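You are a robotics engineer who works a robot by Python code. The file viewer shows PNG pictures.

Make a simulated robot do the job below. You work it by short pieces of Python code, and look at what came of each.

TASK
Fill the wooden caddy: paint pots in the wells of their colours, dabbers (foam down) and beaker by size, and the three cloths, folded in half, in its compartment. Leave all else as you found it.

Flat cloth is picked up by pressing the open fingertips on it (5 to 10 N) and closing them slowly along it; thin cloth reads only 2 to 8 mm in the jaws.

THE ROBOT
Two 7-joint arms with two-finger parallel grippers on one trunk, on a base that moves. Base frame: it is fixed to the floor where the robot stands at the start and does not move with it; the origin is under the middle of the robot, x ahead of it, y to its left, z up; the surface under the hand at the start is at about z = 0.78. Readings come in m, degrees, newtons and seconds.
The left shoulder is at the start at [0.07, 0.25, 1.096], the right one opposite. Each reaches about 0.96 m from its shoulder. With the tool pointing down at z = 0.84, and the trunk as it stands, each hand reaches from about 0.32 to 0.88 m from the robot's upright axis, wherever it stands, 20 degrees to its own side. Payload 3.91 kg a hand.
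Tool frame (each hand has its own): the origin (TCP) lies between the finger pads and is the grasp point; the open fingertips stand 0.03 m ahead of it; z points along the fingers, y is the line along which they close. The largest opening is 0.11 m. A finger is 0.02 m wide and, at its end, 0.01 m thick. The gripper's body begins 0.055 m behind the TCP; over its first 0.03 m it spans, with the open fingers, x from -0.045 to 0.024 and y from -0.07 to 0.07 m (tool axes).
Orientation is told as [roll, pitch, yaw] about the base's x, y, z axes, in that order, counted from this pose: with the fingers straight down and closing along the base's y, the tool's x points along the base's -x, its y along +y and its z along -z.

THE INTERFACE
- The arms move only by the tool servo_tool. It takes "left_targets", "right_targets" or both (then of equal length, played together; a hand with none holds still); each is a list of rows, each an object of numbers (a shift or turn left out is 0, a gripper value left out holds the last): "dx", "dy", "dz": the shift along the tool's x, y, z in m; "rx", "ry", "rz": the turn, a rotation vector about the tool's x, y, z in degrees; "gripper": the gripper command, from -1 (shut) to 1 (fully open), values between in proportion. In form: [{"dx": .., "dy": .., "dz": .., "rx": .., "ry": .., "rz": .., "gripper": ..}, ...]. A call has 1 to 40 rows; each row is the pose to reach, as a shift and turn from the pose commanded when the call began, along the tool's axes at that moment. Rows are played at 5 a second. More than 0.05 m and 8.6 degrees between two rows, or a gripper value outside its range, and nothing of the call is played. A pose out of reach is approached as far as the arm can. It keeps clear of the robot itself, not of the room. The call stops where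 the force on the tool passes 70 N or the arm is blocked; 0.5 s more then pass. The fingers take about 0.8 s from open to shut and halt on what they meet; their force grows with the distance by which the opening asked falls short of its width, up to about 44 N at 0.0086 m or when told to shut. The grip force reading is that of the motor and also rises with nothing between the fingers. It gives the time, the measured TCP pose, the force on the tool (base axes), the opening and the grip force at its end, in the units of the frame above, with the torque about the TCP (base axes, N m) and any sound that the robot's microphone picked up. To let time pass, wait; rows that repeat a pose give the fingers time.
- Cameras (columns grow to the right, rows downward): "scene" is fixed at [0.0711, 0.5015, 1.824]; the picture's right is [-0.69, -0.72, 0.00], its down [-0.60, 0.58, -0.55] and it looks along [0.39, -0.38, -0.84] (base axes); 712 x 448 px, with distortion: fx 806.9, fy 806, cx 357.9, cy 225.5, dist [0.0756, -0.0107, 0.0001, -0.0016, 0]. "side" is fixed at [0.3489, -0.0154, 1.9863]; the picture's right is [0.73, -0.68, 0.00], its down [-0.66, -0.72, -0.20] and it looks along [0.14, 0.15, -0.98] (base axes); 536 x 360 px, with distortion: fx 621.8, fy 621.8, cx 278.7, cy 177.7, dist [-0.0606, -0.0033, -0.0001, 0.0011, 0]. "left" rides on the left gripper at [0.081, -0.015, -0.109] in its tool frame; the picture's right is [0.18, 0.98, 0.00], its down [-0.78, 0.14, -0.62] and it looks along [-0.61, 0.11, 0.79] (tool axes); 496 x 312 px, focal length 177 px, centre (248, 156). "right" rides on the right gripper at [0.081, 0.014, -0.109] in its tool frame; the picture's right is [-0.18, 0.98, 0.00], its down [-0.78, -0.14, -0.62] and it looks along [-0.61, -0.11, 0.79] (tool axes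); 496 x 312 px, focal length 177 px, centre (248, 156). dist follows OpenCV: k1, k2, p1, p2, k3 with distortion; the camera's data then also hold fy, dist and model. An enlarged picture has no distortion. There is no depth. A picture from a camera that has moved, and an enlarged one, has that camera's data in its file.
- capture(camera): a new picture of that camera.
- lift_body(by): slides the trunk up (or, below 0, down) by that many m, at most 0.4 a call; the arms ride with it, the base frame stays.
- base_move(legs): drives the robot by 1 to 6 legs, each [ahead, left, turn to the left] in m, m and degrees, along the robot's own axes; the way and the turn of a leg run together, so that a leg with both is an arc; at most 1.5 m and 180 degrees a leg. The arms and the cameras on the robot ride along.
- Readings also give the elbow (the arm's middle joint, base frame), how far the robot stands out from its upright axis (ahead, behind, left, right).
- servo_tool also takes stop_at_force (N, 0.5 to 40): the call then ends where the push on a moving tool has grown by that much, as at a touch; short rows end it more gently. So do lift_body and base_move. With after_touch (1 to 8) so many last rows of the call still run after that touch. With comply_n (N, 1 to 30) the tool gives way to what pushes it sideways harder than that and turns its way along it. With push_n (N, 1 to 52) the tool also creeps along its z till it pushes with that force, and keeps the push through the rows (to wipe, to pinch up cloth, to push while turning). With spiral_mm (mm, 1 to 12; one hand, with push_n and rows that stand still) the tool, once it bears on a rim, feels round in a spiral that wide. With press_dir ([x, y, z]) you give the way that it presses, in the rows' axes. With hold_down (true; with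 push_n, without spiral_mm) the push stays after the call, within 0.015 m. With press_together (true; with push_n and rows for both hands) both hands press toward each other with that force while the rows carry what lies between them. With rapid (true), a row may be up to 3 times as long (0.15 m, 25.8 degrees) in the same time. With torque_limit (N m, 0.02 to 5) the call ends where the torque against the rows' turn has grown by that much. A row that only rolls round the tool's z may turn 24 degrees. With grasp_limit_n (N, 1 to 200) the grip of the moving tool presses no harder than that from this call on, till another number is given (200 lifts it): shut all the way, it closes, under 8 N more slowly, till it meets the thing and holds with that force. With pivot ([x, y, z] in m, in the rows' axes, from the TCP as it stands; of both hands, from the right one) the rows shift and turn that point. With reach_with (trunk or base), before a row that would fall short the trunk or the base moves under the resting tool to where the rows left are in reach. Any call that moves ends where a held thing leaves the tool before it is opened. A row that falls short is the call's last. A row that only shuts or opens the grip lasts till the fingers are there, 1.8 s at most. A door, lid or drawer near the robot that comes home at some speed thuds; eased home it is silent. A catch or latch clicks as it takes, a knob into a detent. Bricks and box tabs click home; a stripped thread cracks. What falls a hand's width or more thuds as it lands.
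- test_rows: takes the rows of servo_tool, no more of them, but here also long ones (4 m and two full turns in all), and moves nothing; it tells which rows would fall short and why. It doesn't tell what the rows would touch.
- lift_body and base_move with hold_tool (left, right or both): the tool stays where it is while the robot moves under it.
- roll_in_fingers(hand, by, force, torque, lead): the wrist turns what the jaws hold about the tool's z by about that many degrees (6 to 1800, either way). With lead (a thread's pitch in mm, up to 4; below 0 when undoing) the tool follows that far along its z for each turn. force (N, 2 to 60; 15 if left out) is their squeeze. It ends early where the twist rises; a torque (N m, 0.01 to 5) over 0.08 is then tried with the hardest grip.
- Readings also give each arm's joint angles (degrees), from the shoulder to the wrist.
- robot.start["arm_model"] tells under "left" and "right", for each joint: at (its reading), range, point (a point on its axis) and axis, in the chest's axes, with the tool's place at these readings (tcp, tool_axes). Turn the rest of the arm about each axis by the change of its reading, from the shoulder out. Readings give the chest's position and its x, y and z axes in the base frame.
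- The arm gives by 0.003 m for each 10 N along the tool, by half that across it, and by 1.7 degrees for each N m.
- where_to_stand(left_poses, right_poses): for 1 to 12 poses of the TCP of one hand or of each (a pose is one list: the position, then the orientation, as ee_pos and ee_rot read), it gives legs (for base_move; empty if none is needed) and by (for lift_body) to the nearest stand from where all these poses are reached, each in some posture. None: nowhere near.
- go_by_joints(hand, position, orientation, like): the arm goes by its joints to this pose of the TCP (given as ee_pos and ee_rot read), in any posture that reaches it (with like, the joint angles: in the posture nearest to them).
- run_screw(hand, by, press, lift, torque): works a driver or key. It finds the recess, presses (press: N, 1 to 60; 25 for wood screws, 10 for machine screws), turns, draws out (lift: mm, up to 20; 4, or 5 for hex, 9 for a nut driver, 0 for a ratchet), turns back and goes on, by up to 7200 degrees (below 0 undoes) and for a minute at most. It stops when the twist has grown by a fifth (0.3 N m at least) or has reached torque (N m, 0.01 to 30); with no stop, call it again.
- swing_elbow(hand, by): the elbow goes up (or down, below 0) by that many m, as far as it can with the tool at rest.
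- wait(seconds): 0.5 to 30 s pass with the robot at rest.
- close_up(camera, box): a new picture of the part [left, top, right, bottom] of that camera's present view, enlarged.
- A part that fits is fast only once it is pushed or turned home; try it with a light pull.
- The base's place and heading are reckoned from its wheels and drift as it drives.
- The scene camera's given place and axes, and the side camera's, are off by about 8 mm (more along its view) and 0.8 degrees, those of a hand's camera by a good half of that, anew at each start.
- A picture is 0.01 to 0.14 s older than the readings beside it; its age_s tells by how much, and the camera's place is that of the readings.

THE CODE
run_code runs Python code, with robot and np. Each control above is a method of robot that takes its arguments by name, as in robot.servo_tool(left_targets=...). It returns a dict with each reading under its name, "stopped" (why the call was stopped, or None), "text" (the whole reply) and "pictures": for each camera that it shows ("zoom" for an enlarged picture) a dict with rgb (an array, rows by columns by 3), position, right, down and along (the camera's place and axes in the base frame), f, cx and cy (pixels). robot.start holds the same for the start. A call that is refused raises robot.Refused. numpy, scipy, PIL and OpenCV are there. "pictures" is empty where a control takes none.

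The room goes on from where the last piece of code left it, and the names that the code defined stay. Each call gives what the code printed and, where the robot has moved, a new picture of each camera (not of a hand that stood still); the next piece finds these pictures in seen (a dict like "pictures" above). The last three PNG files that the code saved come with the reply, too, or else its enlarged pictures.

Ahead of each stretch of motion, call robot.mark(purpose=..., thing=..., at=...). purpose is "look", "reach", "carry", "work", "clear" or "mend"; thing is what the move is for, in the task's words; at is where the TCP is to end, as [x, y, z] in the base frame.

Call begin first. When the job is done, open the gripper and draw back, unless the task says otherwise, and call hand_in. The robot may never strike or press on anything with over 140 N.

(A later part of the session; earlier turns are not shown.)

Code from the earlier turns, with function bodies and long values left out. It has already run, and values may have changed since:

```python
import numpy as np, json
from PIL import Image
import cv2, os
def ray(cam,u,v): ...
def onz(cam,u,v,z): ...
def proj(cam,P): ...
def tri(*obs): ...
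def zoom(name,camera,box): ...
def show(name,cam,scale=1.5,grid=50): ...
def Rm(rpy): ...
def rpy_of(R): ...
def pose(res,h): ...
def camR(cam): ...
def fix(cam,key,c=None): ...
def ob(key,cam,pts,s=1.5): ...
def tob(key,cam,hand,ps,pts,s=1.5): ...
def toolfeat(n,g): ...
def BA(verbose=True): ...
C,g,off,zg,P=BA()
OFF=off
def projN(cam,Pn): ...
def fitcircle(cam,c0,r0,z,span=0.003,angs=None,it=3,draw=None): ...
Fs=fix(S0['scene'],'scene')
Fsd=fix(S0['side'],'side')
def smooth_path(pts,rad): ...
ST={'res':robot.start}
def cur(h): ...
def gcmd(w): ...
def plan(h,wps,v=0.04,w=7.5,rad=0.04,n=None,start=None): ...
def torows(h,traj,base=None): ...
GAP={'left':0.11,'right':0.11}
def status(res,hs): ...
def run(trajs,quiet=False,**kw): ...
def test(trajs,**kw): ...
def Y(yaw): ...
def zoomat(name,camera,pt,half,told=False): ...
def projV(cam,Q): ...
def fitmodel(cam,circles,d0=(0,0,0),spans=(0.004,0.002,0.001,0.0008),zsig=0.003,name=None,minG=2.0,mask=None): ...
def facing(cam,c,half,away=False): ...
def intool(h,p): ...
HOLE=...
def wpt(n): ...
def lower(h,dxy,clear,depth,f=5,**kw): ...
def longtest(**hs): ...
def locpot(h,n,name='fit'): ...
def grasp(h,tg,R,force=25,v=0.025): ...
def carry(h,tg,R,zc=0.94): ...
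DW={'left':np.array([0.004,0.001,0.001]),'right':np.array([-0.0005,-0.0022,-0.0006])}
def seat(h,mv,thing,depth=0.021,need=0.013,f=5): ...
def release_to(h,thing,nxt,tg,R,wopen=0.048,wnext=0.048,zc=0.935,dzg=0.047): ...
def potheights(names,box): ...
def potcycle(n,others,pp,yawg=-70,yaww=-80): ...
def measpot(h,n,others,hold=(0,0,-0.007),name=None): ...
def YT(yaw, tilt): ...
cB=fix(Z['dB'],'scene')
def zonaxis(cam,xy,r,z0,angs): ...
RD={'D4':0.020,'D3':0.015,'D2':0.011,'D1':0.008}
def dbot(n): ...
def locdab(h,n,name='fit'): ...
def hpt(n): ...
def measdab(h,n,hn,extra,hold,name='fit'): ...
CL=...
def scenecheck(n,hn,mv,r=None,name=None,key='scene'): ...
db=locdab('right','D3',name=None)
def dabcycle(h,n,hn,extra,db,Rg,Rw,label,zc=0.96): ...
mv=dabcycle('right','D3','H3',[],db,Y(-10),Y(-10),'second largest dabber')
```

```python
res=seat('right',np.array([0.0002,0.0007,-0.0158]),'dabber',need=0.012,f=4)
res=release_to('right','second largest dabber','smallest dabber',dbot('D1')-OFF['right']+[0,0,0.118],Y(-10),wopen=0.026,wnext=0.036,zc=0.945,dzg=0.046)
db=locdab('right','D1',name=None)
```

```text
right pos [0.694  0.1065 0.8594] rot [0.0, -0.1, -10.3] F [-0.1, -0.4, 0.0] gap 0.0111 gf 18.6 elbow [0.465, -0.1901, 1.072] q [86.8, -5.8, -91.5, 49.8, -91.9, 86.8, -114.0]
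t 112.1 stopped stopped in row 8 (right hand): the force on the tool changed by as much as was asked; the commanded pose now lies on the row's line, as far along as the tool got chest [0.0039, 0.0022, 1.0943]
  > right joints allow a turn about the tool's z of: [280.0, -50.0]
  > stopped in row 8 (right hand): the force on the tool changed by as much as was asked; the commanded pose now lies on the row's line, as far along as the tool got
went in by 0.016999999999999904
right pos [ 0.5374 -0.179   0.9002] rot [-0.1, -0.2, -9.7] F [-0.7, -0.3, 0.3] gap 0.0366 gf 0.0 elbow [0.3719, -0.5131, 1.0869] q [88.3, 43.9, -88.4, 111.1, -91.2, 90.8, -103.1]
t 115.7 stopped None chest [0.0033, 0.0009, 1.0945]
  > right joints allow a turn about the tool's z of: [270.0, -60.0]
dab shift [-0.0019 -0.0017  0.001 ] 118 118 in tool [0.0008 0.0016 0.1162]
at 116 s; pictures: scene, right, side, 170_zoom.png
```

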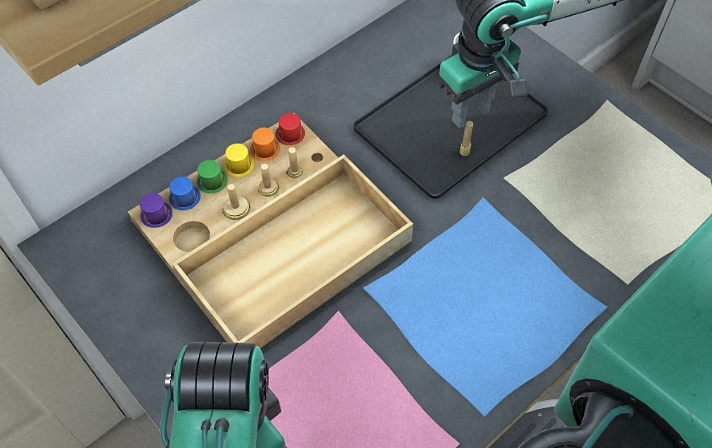

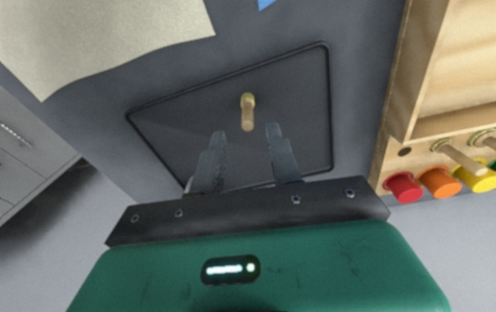

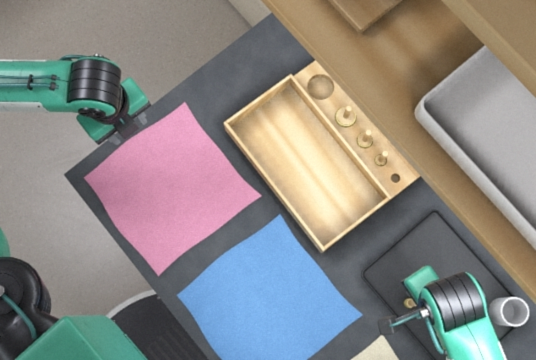

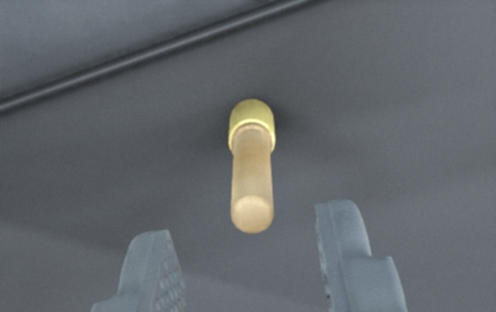

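```python
mv=dabcycle('right','D1','H5',[],db,Y(-10),Y(-10),'smallest dabber',zc=0.94)
scenecheck('D1','H5',mv)
os.remove('fit1.png')
```

```text
right pos [ 0.5374 -0.1778  0.856 ] rot [-0.1, 0.2, -10.4] F [-0.5, -0.6, -0.6] gap 0.0115 gf 18.7 elbow [0.373, -0.511, 1.07] q [85.5, 43.5, -91.5, 110.4, -94.6, 86.8, -102.6]
t 118.5 stopped None chest [0.0034, 0.0009, 1.0942]
  > right joints allow a turn about the tool's z of: [270.0, -70.0]
right pos [0.6833 0.0125 0.8928] rot [0.1, 0.1, -9.8] F [0.0, -0.2, -0.3] gap 0.0115 gf 18.4 elbow [0.468, -0.294, 1.089] q [89.3, 9.2, -90.2, 67.4, -90.5, 89.2, -112.0]
t 121.1 stopped None chest [0.0038, 0.0017, 1.0932]
  > right joints allow a turn about the tool's z of: [280.0, -60.0]
hole [-0.0006 -0.0029 -0.0004] 51 51
dab [-0.0001 -0.0004 -0.    ] 54 56
move [ 0.0016 -0.001  -0.0166]
scene says [ 0.0011 -0.0004 -0.0166] [-0.0003 -0.0001  0.    ] 54 54 53 54
at 121 s; pictures: scene, right, side, fit2.png
```

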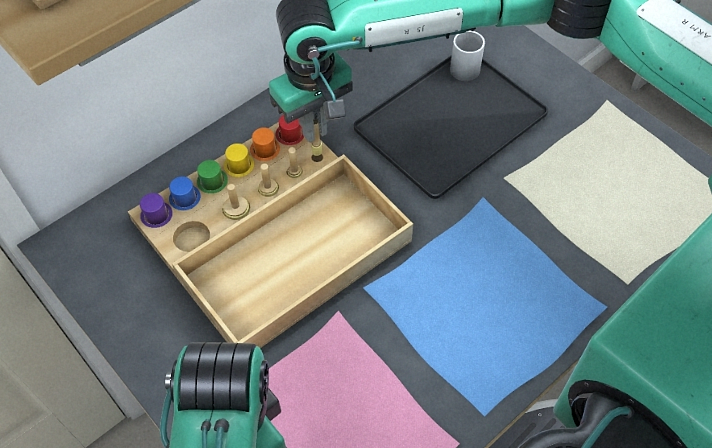

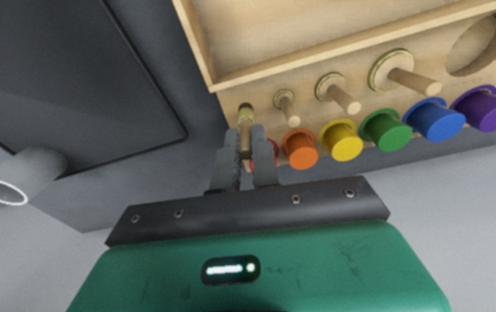

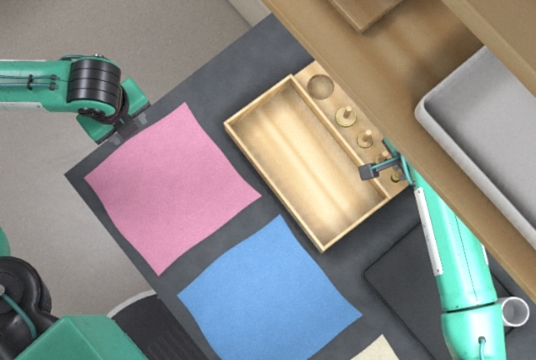

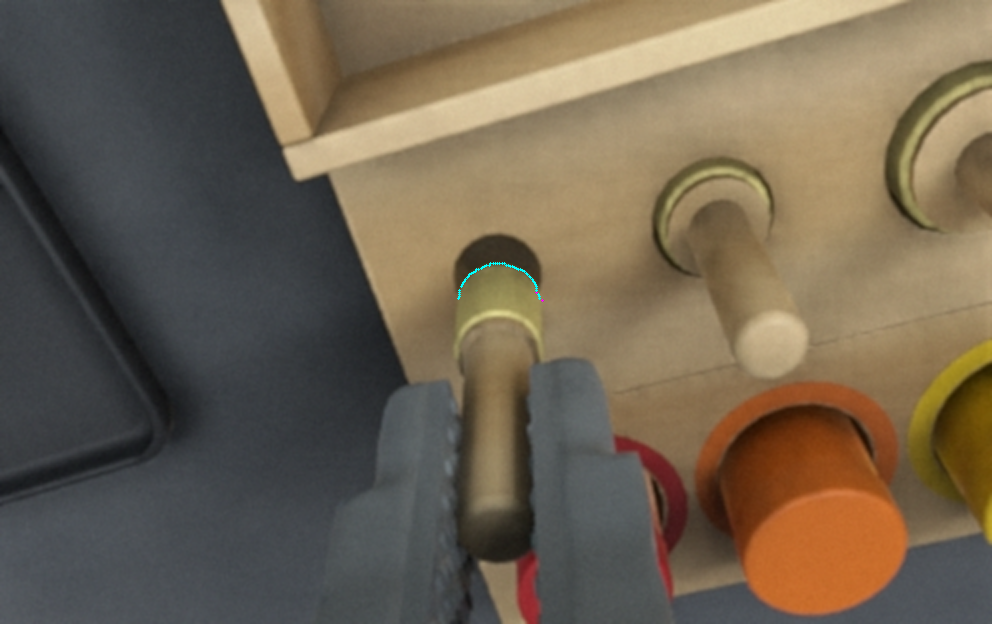

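```python
res=seat('right',np.array([0.0012,-0.0006,-0.0166]),'dabber',need=0.012,f=4)
P['B']=np.array([0.6608,-0.3100,0.8494]); Rb=YT(10,25)
gb=lambda top,R: top-[0,0,0.012]-0.02*R[:,2]
tg=gb(P['B']-OFF['right'],Rb)+[0,0,0.045]
res=release_to('right','smallest dabber','beaker',tg,Rb,wopen=0.024,wnext=0.072,zc=0.945,dzg=0.045)
cam=fix(zoomat('a','right',P['B']-[0,0,0.03],55),'right'); top=P['B'];bot=top-[0,0,0.0655]
d,k,m=fitmodel(cam,[(top,0.026,None),(bot,0.026,facing(cam,top,70))],d0=-OFF['right'],name='fit',spans=(0.0018,0.0012,0.001));print(d,k,m)
```

```text
right pos [0.6854 0.0117 0.8591] rot [0.2, 0.1, -9.8] F [-0.2, -0.1, 0.2] gap 0.0115 gf 18.6 elbow [0.4679, -0.2921, 1.071] q [86.9, 8.9, -91.4, 66.5, -92.0, 86.7, -112.5]
t 123.4 stopped stopped in row 8 (right hand): the force on the tool changed by as much as was asked; the commanded pose now lies on the row's line, as far along as the tool got chest [0.0038, 0.0018, 1.0931]
  > right joints allow a turn about the tool's z of: [280.0, -50.0]
  > stopped in row 8 (right hand): the force on the tool changed by as much as was asked; the commanded pose now lies on the row's line, as far along as the tool got
went in by 0.017100000000000115
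right pos [ 0.6498 -0.3144  0.8984] rot [0.3, -25.2, 9.7] F [-0.1, -0.1, 0.4] gap 0.0714 gf 0.1 elbow [0.296, -0.5811, 1.0859] q [88.8, 58.6, -91.2, 104.4, -106.8, 67.6, -140.5]
t 127.1 stopped None chest [0.0032, -0.0, 1.0909]
  > right joints allow a turn about the tool's z of: [320.0, -30.0]
[-0.0013 -0.0012 -0.0006] 48 92
at 127 s; pictures: scene, right, side, fit.png
```

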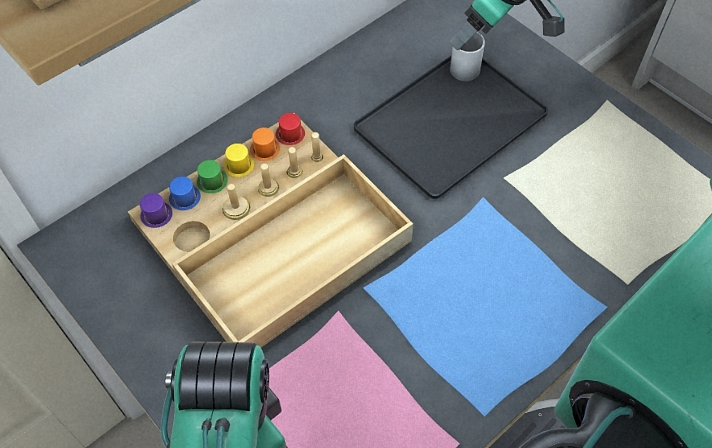

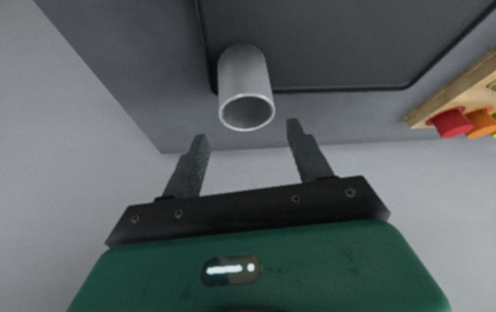

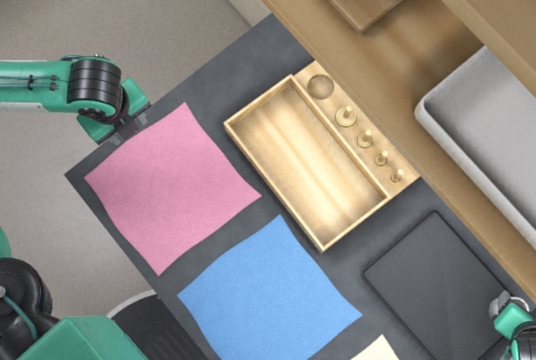

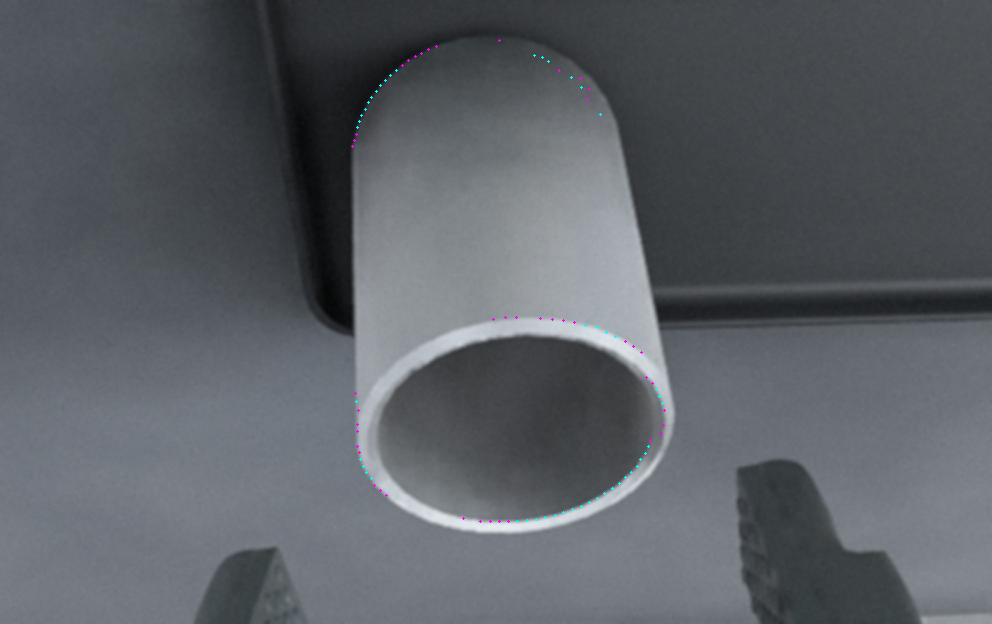

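```python
best=[]
for dx in (0,0.002,-0.002):
  for dy in (-0.001,0.001):
    for dz in (0,0.002):
        d,k,m=fitmodel(cam,[(top,0.026,None),(top,0.023,None),(bot,0.026,facing(cam,top,70))],d0=(dx,dy,dz),spans=(0.0014,0.0012,0.001),minG=1.0);best.append((k,m,d))
best.sort(key=lambda x:-x[0]);print(best[:3])
d,k,m=fitmodel(cam,[(top,0.026,None),(top,0.023,None),(bot,0.026,facing(cam,top,70))],d0=best[0][2],spans=(0.0012,0.001),minG=1.0,name='fit');print(d,k,m)
```

```text
[(163, 221, array([-0.0052,  0.    ,  0.0043])), (162, 219, array([-0.0051,  0.    ,  0.0043])), (161, 202, array([-0.0045,  0.0001,  0.0038]))]
[-0.0053  0.      0.0043] 155 220
at 127 s; pictures: fit.png
```

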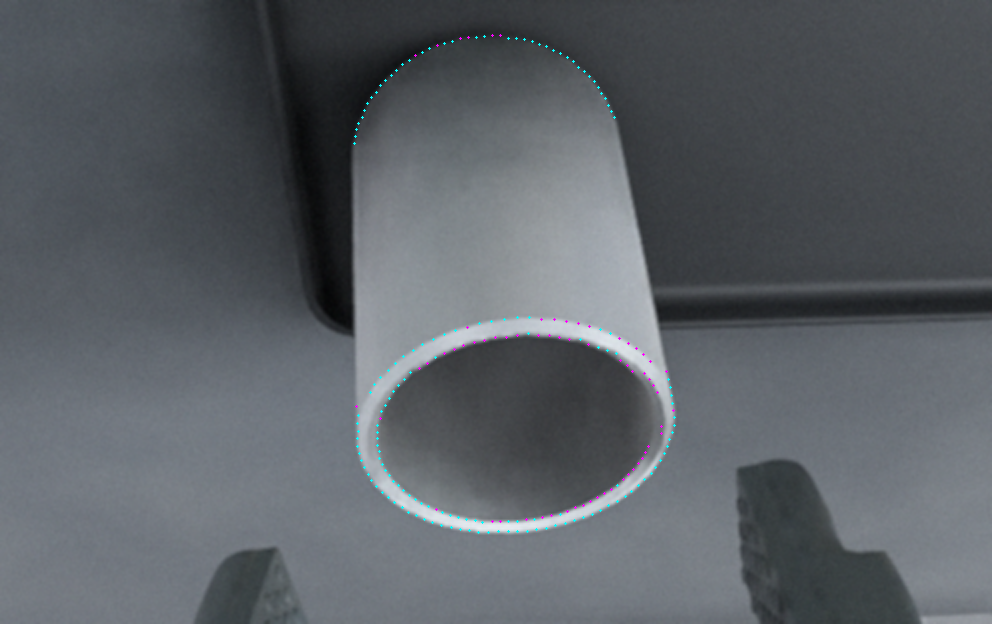

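```python
b0=np.array([0.6608,-0.310,0.783]); d,k,m=fitmodel(cB,[(b0,0.026,facing(cB,b0,85))],zsig=0.00001,minG=1.0,spans=(0.004,0.002,0.001));print(b0+d,k,m)
bxy=b0+d
for z in (0.848,0.85,0.852,0.854):
    t0=np.array([bxy[0],bxy[1],z]); d,k,m=fitmodel(cB,[(t0,0.026,None),(t0,0.023,None)],zsig=0.00001,spans=(0.0014,0.0012,0.001));print(z,d,k,m)
for hh in (0.065,0.067,0.069,0.071):
  for ro,ri in ((0.026,0.023),(0.026,0.0235)):
    bot=top-[0,0,hh]
    d,k,m=fitmodel(cam,[(top,ro,None),(top,ri,None),(bot,ro,facing(cam,top,70))],d0=(-0.0035,0,0.003),spans=(0.0014,0.0012,0.001),minG=1.0,zsig=0.01);print(hh,ri,d,k,m,bot+d)
```

```text
[ 0.6602 -0.3099  0.783 ] 57 57
0.848 [-0.0006  0.0006 -0.    ] 72 131
0.85 [ 0.0002 -0.0002 -0.    ] 176 180
0.852 [-0.001   0.0014 -0.    ] 176 180
0.854 [-0.0003  0.0004 -0.    ] 56 121
0.065 0.023 [-0.0047  0.0001  0.0039] 155 212 [ 0.6561 -0.3099  0.7883]
0.065 0.0235 [-0.0057  0.0001  0.0047] 102 200 [ 0.6551 -0.3099  0.7891]
0.067 0.023 [-0.0043  0.      0.0036] 197 220 [ 0.6565 -0.31    0.786 ]
0.067 0.0235 [-0.0044  0.0001  0.0038] 139 208 [ 0.6564 -0.3099  0.7862]
0.069 0.023 [-0.0032  0.0001  0.0027] 170 217 [ 0.6576 -0.3099  0.7831]
0.069 0.0235 [-0.0026  0.0004  0.0024] 136 215 [ 0.6582 -0.3096  0.7828]
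0.071 0.023 [-0.0036  0.      0.0031] 161 205 [ 0.6572 -0.31    0.7815]
0.071 0.0235 [-0.0026  0.0005  0.0023] 103 197 [ 0.6582 -0.3095  0.7807]
at 127 s; pictures: none, as the robot has not moved
```

```python
topB=np.array([0.6572,-0.3100,0.8525])
res=grasp('right',gb(topB,Rb),Rb,force=16)
assert 0.047<res['right_finger_gap']<0.054
p0,R=cur('right'); holdT=R.T@(topB-p0)
Rw=YT(32,25); hold=Rw@holdT-[0,0,0.0675]
w=hpt('H1')+DW['right']; tg=w+[0,0,0.016]-hold; print(tg)
t=plan('right',[((p0[0],p0[1],0.972),None,None),((tg[0],tg[1],0.962),Rw,None),(tg,None,None)],rad=0.035)
test({'right':t+[(tg-[0,0,0.036],Rw,None)]})
```

```text
right pos [ 0.6492 -0.3117  0.8589] rot [-0.2, -24.8, 10.4] F [-0.5, -0.3, -0.2] gap 0.0503 gf 13.1 elbow [0.2989, -0.5777, 1.071] q [85.2, 57.9, -92.4, 103.9, -110.1, 64.6, -139.7]
t 130.3 stopped None chest [0.0033, 0.0001, 1.0909]
  > right joints allow a turn about the tool's z of: [320.0, -30.0]
[0.6986 0.2406 0.8941]
every row is in reach
at 130 s; pictures: scene, right, side
```

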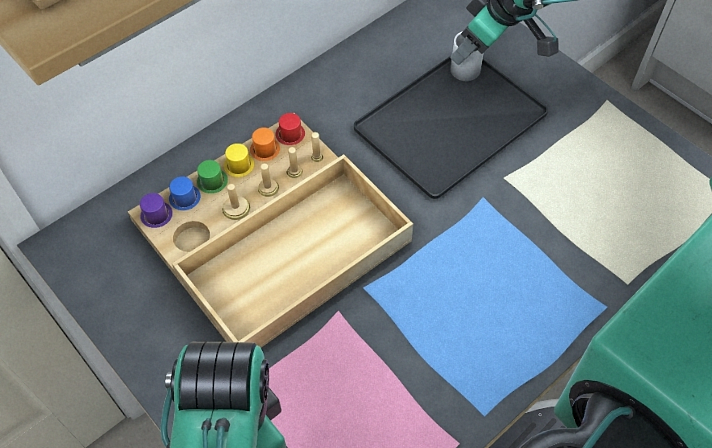

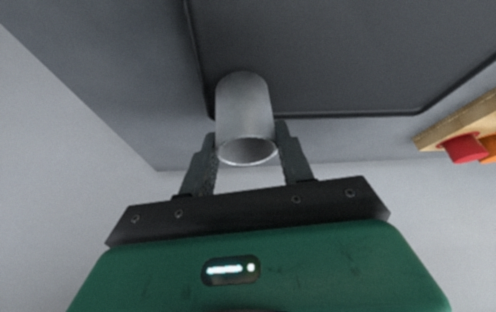

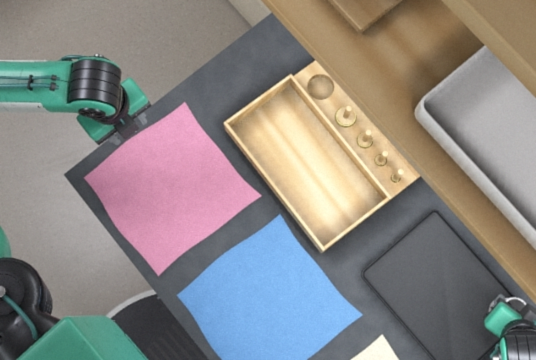

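```python
robot.mark(purpose='carry',thing='beaker',at=[tg[0],tg[1],0.862])
res=run({'right':t})
p0,R=cur('right'); w=hpt('H1')
cam=fix(zoomat('a','right',w+[0,0,0.03],60),'right')
cs=fix(zoomat('b','scene',w+[0,0,0.035],42),'scene')
tp=p0+R@holdT-DW['right']; bt=tp-[0,0,0.0675]
d1,k,m=fitmodel(cs,[(bt,0.026,facing(cs,bt,80))],zsig=0.00001,spans=(0.004,0.002,0.001),name='fit3');print('bottom',bt+d1,k,m)
d2,k,m=fitmodel(cs,[(tp,0.026,None),(tp,0.023,None)],d0=d1,zsig=0.00001,spans=(0.0014,0.001));print('top',tp+d2,k,m)
dw2,k,m=fitmodel(cs,[(w,0.027,facing(cs,w,85))],zsig=0.00001,spans=(0.002,0.001));print('hole',w+dw2,k,m)
show('fit1',cam,2)
```

```text
right pos [0.6996 0.2414 0.8945] rot [0.0, -25.3, 31.9] F [-0.1, -0.3, -0.3] gap 0.0503 gf 12.6 elbow [0.4521, -0.1311, 1.08] q [88.0, -14.4, -91.0, 50.4, -105.8, 67.2, -143.9]
t 134.8 stopped None chest [0.0035, 0.0029, 1.0932]
  > right joints allow a turn about the tool's z of: [330.0, -20.0]
bottom [0.7069 0.2471 0.8211] 54 54
top [0.7064 0.2468 0.8886] 77 142
hole [0.7058 0.248  0.8046] 40 53
at 135 s; pictures: scene, right, side, fit3.png, fit1.png
```

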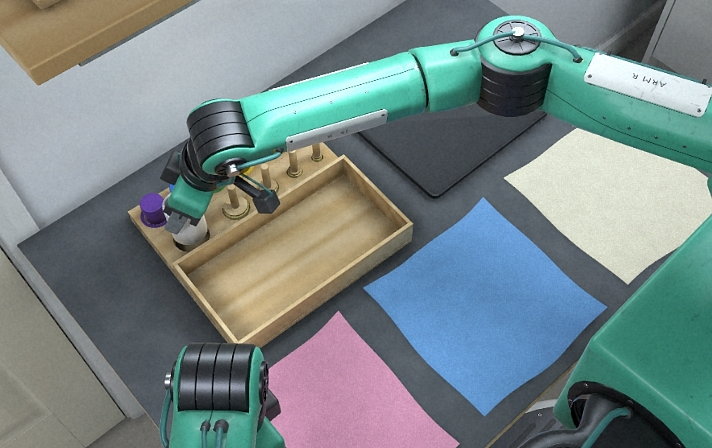

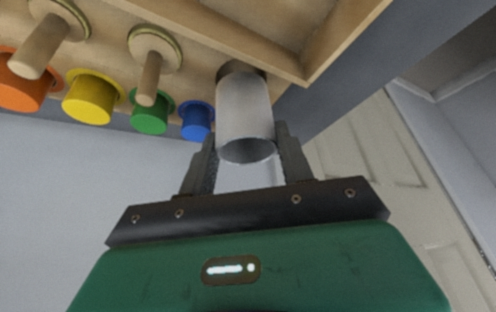

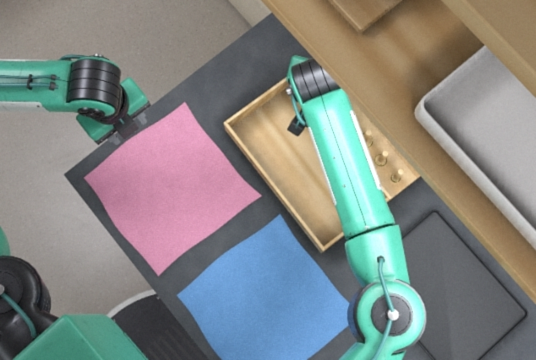

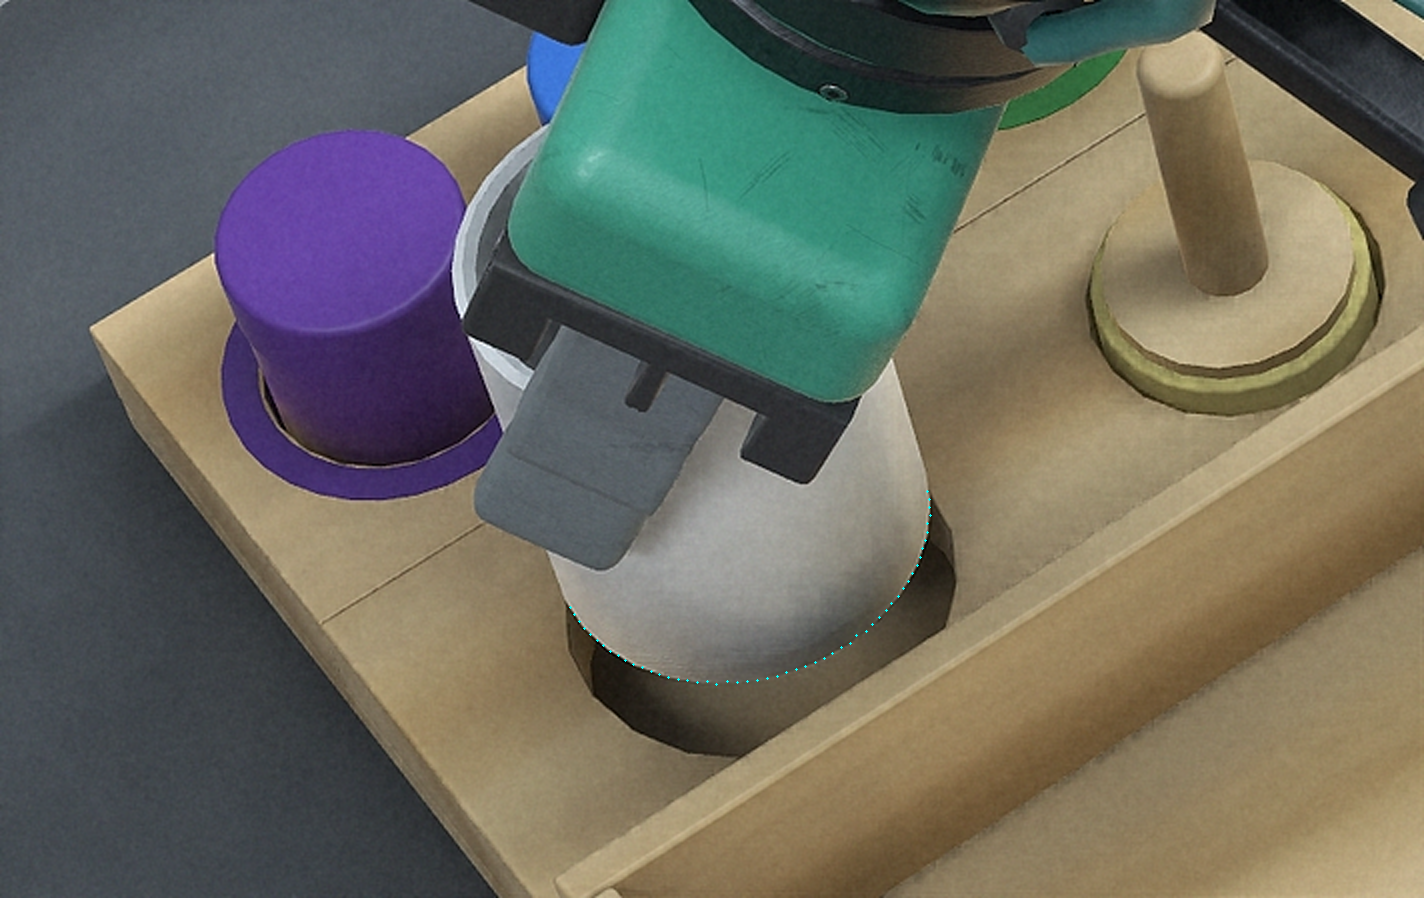

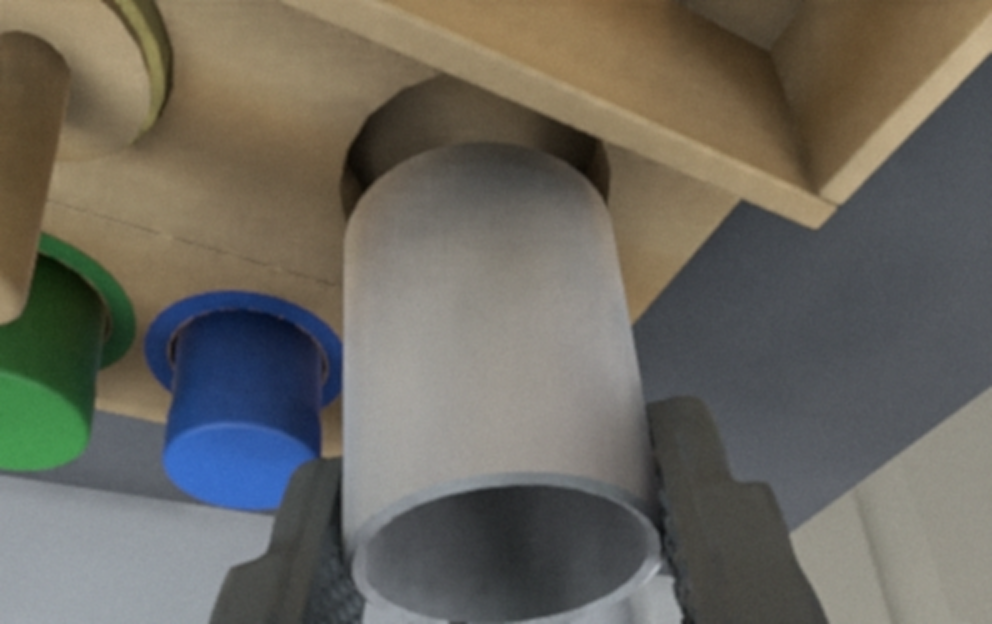

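```python
a0=np.degrees(np.arctan2(*(cam['position']-w)[1::-1]))
dwh,k,m=fitmodel(cam,[(w,0.027,np.r_[a0+np.arange(20,100,2),a0-np.arange(62,95,2)]),(wpt('blue'),0.024,facing(cam,wpt('blue'),80))],d0=DW['right'],zsig=0.001,spans=(0.003,0.002,0.001),name='fit1');print(dwh,k,m)
bh=bt+d1+dwh
dh,k,m=fitmodel(cam,[(bh,0.026,facing(cam,bh,80))],zsig=0.00001,spans=(0.003,0.002,0.001),name='fit2');print(dh,k,m)
Xh=bh+dh-dwh; Xs=bt+d1-dw2
# rays through the near rim point seen by each camera
def nearray(c,X,o):
    u=(o-X)*[1,1,0];u/=np.linalg.norm(u); dd=X+0.026*u-o; return dd/np.linalg.norm(dd)
A=np.zeros((3,3));b_=np.zeros(3)
for X,o in ((Xh,cam['position']-dwh),(Xs,cs['position'])):
    dd=nearray(None,X,o);M=np.eye(3)-np.outer(dd,dd);A+=M;b_+=M@X
X=np.linalg.solve(A,b_);print(w-Xh,w-Xs,w-X)
```

```text
[-0.0004 -0.0026 -0.0005] 91 104
[-0.0001  0.0007  0.    ] 51 54
[-0.0008  0.0002 -0.0165] [-0.001   0.0009 -0.0165] [-0.0002  0.0006 -0.0176]
at 135 s; pictures: fit1.png, fit2.png
```

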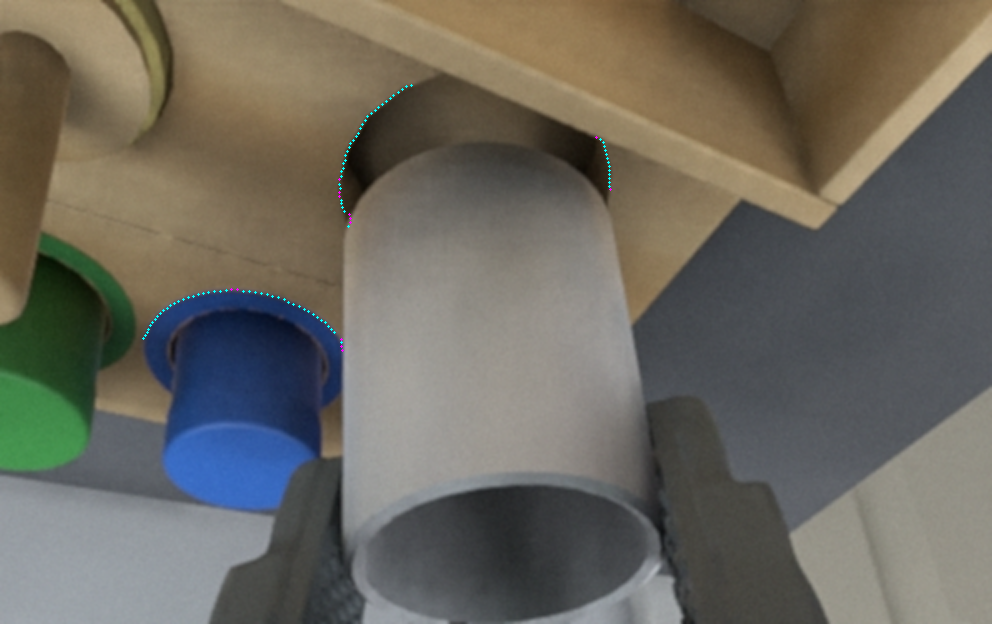

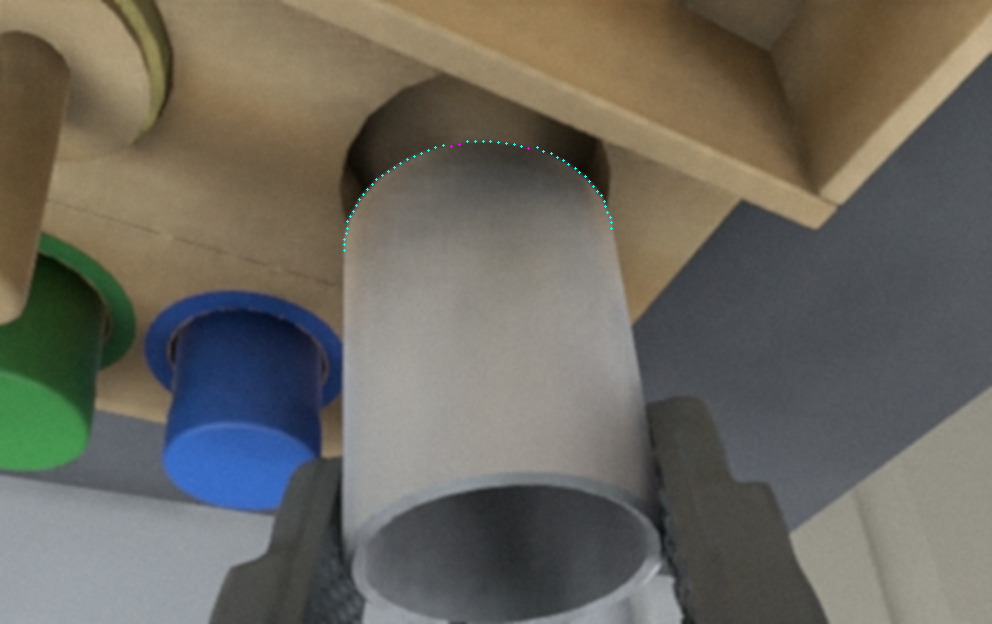

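```python
res=seat('right',np.array([-0.0004,0.0005,-0.0165]),'beaker',need=0.011,f=4)
zoomat('b','scene',w+[0,0,0.025],42)
```

```text
right pos [0.6992 0.2416 0.8621] rot [0.1, -25.2, 31.9] F [-0.5, 0.1, 0.9] gap 0.0503 gf 13.3 elbow [0.45, -0.1291, 1.063] q [85.6, -14.8, -92.6, 49.5, -107.0, 64.9, -143.7]
t 137.0 stopped stopped in row 8 (right hand): the force on the tool changed by as much as was asked; the commanded pose now lies on the row's line, as far along as the tool got chest [0.0034, 0.0027, 1.0931]
  > right joints allow a turn about the tool's z of: [330.0, -20.0]
  > stopped in row 8 (right hand): the force on the tool changed by as much as was asked; the commanded pose now lies on the row's line, as far along as the tool got
went in by 0.015900000000000025
at 137 s; pictures: scene, right, side, 196_zoom.png
```

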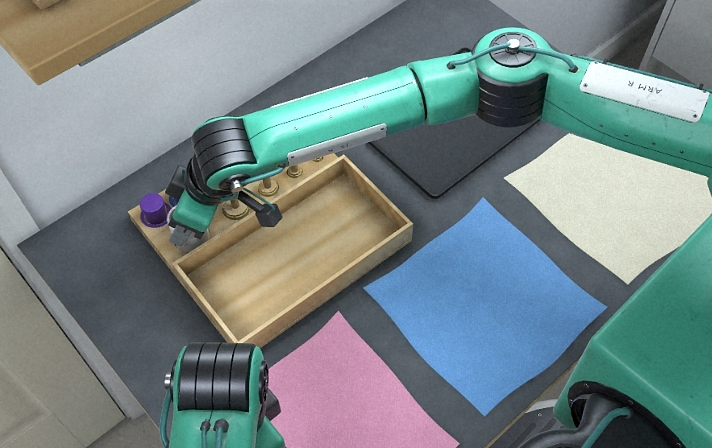

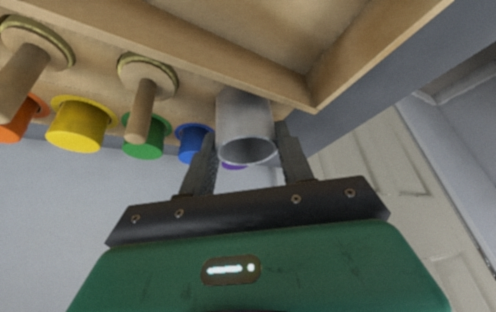

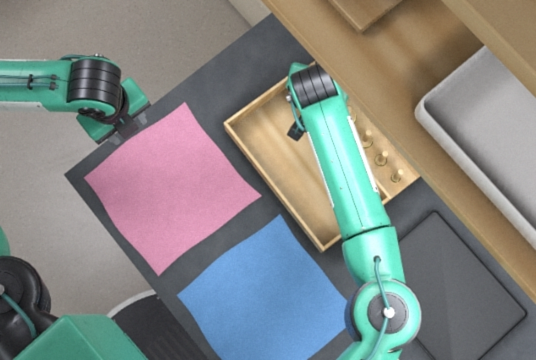

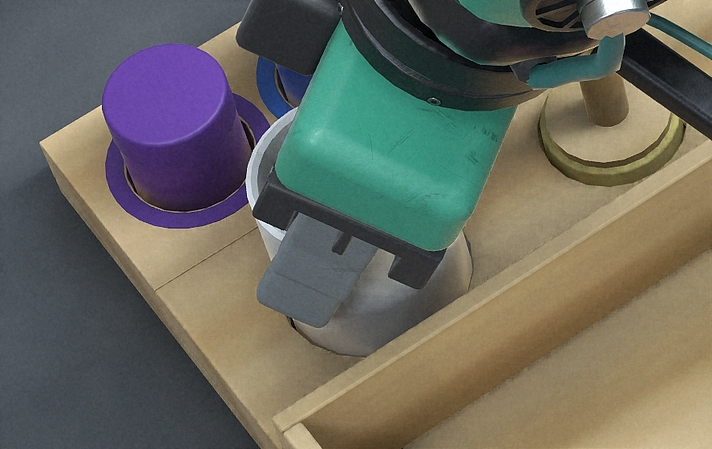

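```python
def projD(cam,Q):
    q=(np.asarray(Q,float)-cam['position'])@np.array([cam['right'],cam['down'],cam['along']]).T
    x=q[...,0]/q[...,2];y=q[...,1]/q[...,2]
    if 'dist' in cam:
        k1,k2,p1,p2,k3=cam['dist']; r2=x*x+y*y; s=1+k1*r2+k2*r2*r2
        x,y=x*s+2*p1*x*y+p2*(r2+2*x*x), y*s+p1*(r2+2*y*y)+2*p2*x*y
    return np.stack([cam['f']*x+cam['cx'],cam.get('fy',cam['f'])*y+cam['cy']],-1)
def topview(cam,z,xr,yr,res=0.001,O=np.zeros(2),ang=0):
    xs=np.arange(xr[1],xr[0],-res);ys=np.arange(yr[1],yr[0],-res)
    X,Yy=np.meshgrid(xs,ys,indexing='ij');c,s=np.cos(ang),np.sin(ang)
    uv=projD(cam,np.stack([O[0]+c*X-s*Yy,O[1]+s*X+c*Yy,np.full_like(X,z)],-1)).astype(np.float32)
    return cv2.remap(cam['rgb'],uv[...,0],uv[...,1],cv2.INTER_CUBIC)
A=topview(Fs,0.781,(0.17,0.52),(-0.48,0.48));B=topview(Fsd,0.781,(0.17,0.52),(-0.48,0.48))
PIN={}
for k,c in CL.items():
    ML=(c['FL']+c['NL'])/2;MR=(c['FR']+c['NR'])/2;u=(ML-MR)/np.linalg.norm(ML-MR)
    PIN[k]=(ML-0.025*u,MR+0.025*u,-90-np.degrees(np.arctan2(u[0],u[1])));print(k,PIN[k])
    for im in (A,B):
        px=lambda p:(int(round((0.48-p[1])*1000)),int(round((0.52-p[0])*1000)))
        cv2.polylines(im,[np.array([px(c[q]) for q in('FL','FR','NR','NL')])],True,(255,0,0),1)
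        for p in PIN[k][:2]: cv2.circle(im,px(p),4,(0,0,0),-1)
Image.fromarray(np.vstack([A,B])).save('top.png')
CC=np.array([0.5781,0.1534]);CA=np.radians(-5.05);EX=np.array([np.cos(CA),np.sin(CA),0]);EY=np.array([-np.sin(CA),np.cos(CA),0])
def cad(x,y,z): return np.array([*CC,0])+x*EX+y*EY+[0,0,z]
p0,R=cur('right')
for k in CL:
    l,r_,yw=PIN[k]
    L=[(l+[0,0,0.15],Y(yw)),(l+[0,0,0.15],Y(yw)),(l+[0,0,0.03],Y(yw)),(l+[0,0,0.2],Y(yw)),(cad(0.06,0.1,0.985),Y(-95)),(cad(-0.045,0.1,0.825),Y(-95))]
    Rr=[(p0+[0,0,0.08],R),(r_+[0,0,0.15],Y(yw)),(r_+[0,0,0.03],Y(yw)),(r_+[0,0,0.2],Y(yw)),(cad(0.06,-0.1,0.985),Y(-95)),(cad(-0.045,-0.1,0.825),Y(-95))]
    L[0]=(cur('left')[0],cur('left')[1])
    print(k);longtest(left=L,right=Rr)
```

```text
pink (array([0.3602, 0.3989, 0.781 ]), array([0.3487, 0.1997, 0.781 ]), np.float64(-93.28296279811384))
blue (array([0.3473, 0.098 , 0.781 ]), array([ 0.3358, -0.0988,  0.781 ]), np.float64(-93.33627201920547))
white (array([ 0.3351, -0.2004,  0.781 ]), array([ 0.3231, -0.3984,  0.781 ]), np.float64(-93.44849312358004))
pink
every row is in reach
blue
every row is in reach
white
every row is in reach
at 137 s; pictures: scene, side, top.png
```

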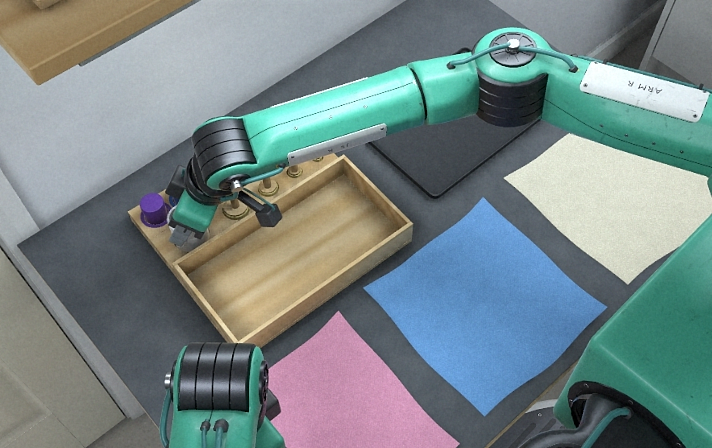

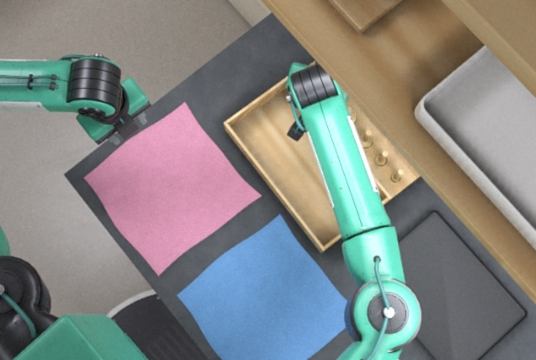

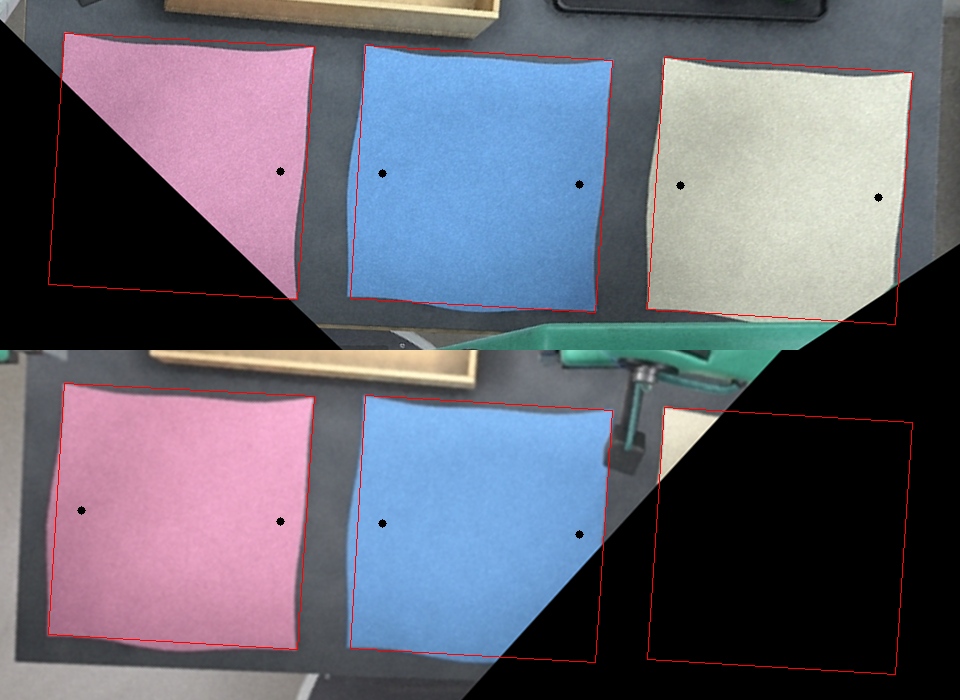

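```python
OFF['left']=-np.array([0.0030,0.0005,0.001]);OFF['right']=np.array([0.0014,0.0024,0.0003])
def pinpts(k):
    l,r_,yw=PIN[k]; s=np.array([-0.002,0.004,0])
    return l+s-OFF['left'],r_+s-OFF['right'],Y(yw)
p0,R=cur('right')
robot.mark(purpose='clear',thing='beaker',at=[p0[0],p0[1],0.93])
run({'right':[(p0,R,0.066)]},quiet=True)
l,r_,Rc=pinpts('pink'); up=np.array([0,0,1.])
tr=plan('right',[(p0+[0,0,0.085],None,0.066),(r_+up*0.12,Rc,0.048),(r_+up*0.037,None,None)],rad=0.035)
tl0=plan('left',[(l+up*0.037,Rc,0.048)],v=0.02)
pl,Rl=cur('left'); tl=[(pl,Rl,None)]*(len(tr)-len(tl0))+tl0
print(len(tr));test({'left':tl,'right':tr})
robot.mark(purpose='reach',thing='pink cloth',at=list(r_+up*0.03))
res=run({'left':tl,'right':tr})
```

```text
23
every row is in reach
left pos [0.3611 0.404  0.8185] rot [0.2, 0.2, -93.1] F [-0.1, 0.2, 0.6] gap 0.0492 gf 0.0 elbow [0.0927, 0.6499, 1.0861] q [61.6, 89.3, -77.7, 134.6, 77.8, -78.8, -46.7]
right pos [0.3458 0.2019 0.8168] rot [0.0, -0.1, -93.3] F [-0.1, -0.3, 0.3] gap 0.05 gf 0.0 elbow [0.448, -0.1551, 1.0028] q [76.6, -10.8, -92.9, 98.6, -103.3, 91.7, 22.9]
t 142.7 stopped None chest [0.003, 0.0026, 1.0938]
  > left joints allow a turn about the tool's z of: [120.0, -220.0]
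  > right joints allow a turn about the tool's z of: [160.0, -190.0]
at 143 s; pictures: scene, right, left, side
```

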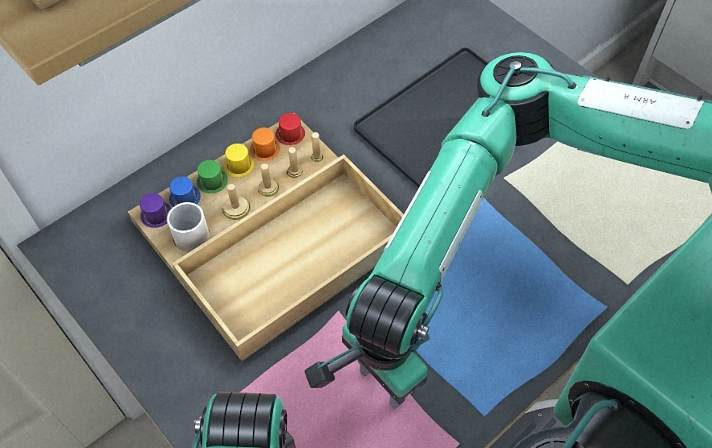

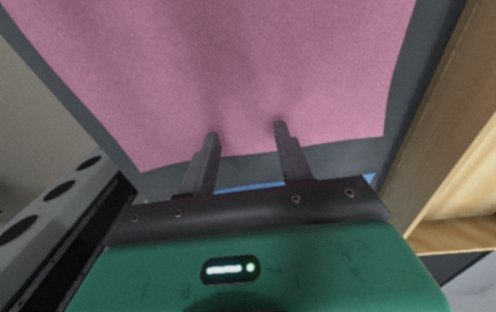

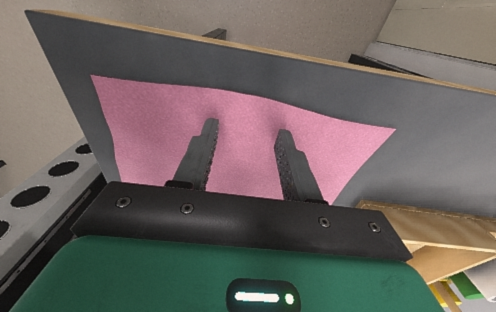

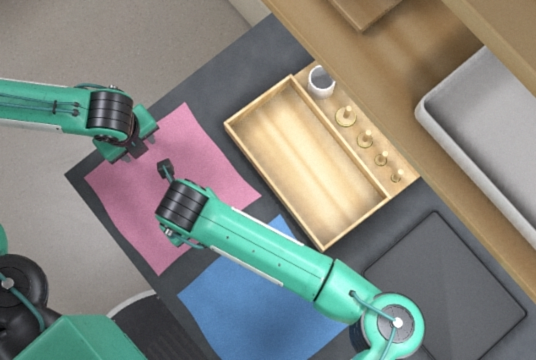

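```python
for h,uv in (('left',[(90,74),(395,128)]),('right',[(139,173),(383,136)])):
    c=fix(seen[h],h); q=[onz(c,*x,0.781-OFF[h][2]) for x in uv]; print(h,q,[intool(h,x) for x in q])
```

```text
left [array([0.2419, 0.4373, 0.782 ]), array([0.49  , 0.4211, 0.782 ])] [array([ 0.0267, -0.121 ,  0.0362]), array([0.0239, 0.1277, 0.037 ])]
right [array([0.2146, 0.1781, 0.7807]), array([0.4735, 0.1631, 0.7807])] [array([-0.0312, -0.1296,  0.0362]), array([-0.0313,  0.1297,  0.0362])]
at 143 s; pictures: none, as the robot has not moved
```

```python
def pinch(thing,f=7):
    robot.mark(purpose='work',thing=thing,at=list(cur('right')[0]-[0,0,0.006]))
    rows=[{'dz':0.003}]+[{'dz':0.003}]*4+[{'dz':0.003,'gripper':gcmd(w)} for w in (0.043,0.037,0.031,0.025,0.019,0.013,0.006,0,0,0)]
    res=robot.servo_tool(left_targets=rows,right_targets=rows,push_n=f,grasp_limit_n=200); ST['res']=res; GAP['left']=GAP['right']=0
    status(res,['left','right']); return res
res=pinch('pink cloth')
zoom('a','left',[150,50,350,200]);zoom('b','right',[150,50,350,200])
```

```text
left pos [0.3609 0.4034 0.8109] rot [0.2, 0.3, -93.2] F [0.0, 0.6, 5.4] gap 0.0022 gf 35.3 elbow [0.0961, 0.6499, 1.084] q [60.5, 88.8, -78.1, 134.1, 76.7, -78.0, -46.5]
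right pos [0.3453 0.2015 0.812 ] rot [-0.2, 0.1, -93.3] F [-2.8, -1.0, 7.6] gap 0.0022 gf 44.2 elbow [0.4479, -0.156, 0.9991] q [76.1, -10.7, -93.3, 98.4, -103.6, 91.1, 22.6]
t 147.7 stopped None chest [0.0021, 0.0019, 1.0938]
  > left joints allow a turn about the tool's z of: [120.0, -210.0]
  > right joints allow a turn about the tool's z of: [160.0, -190.0]
at 148 s; pictures: scene, right, left, side, 207_zoom.png, 208_zoom.png
```

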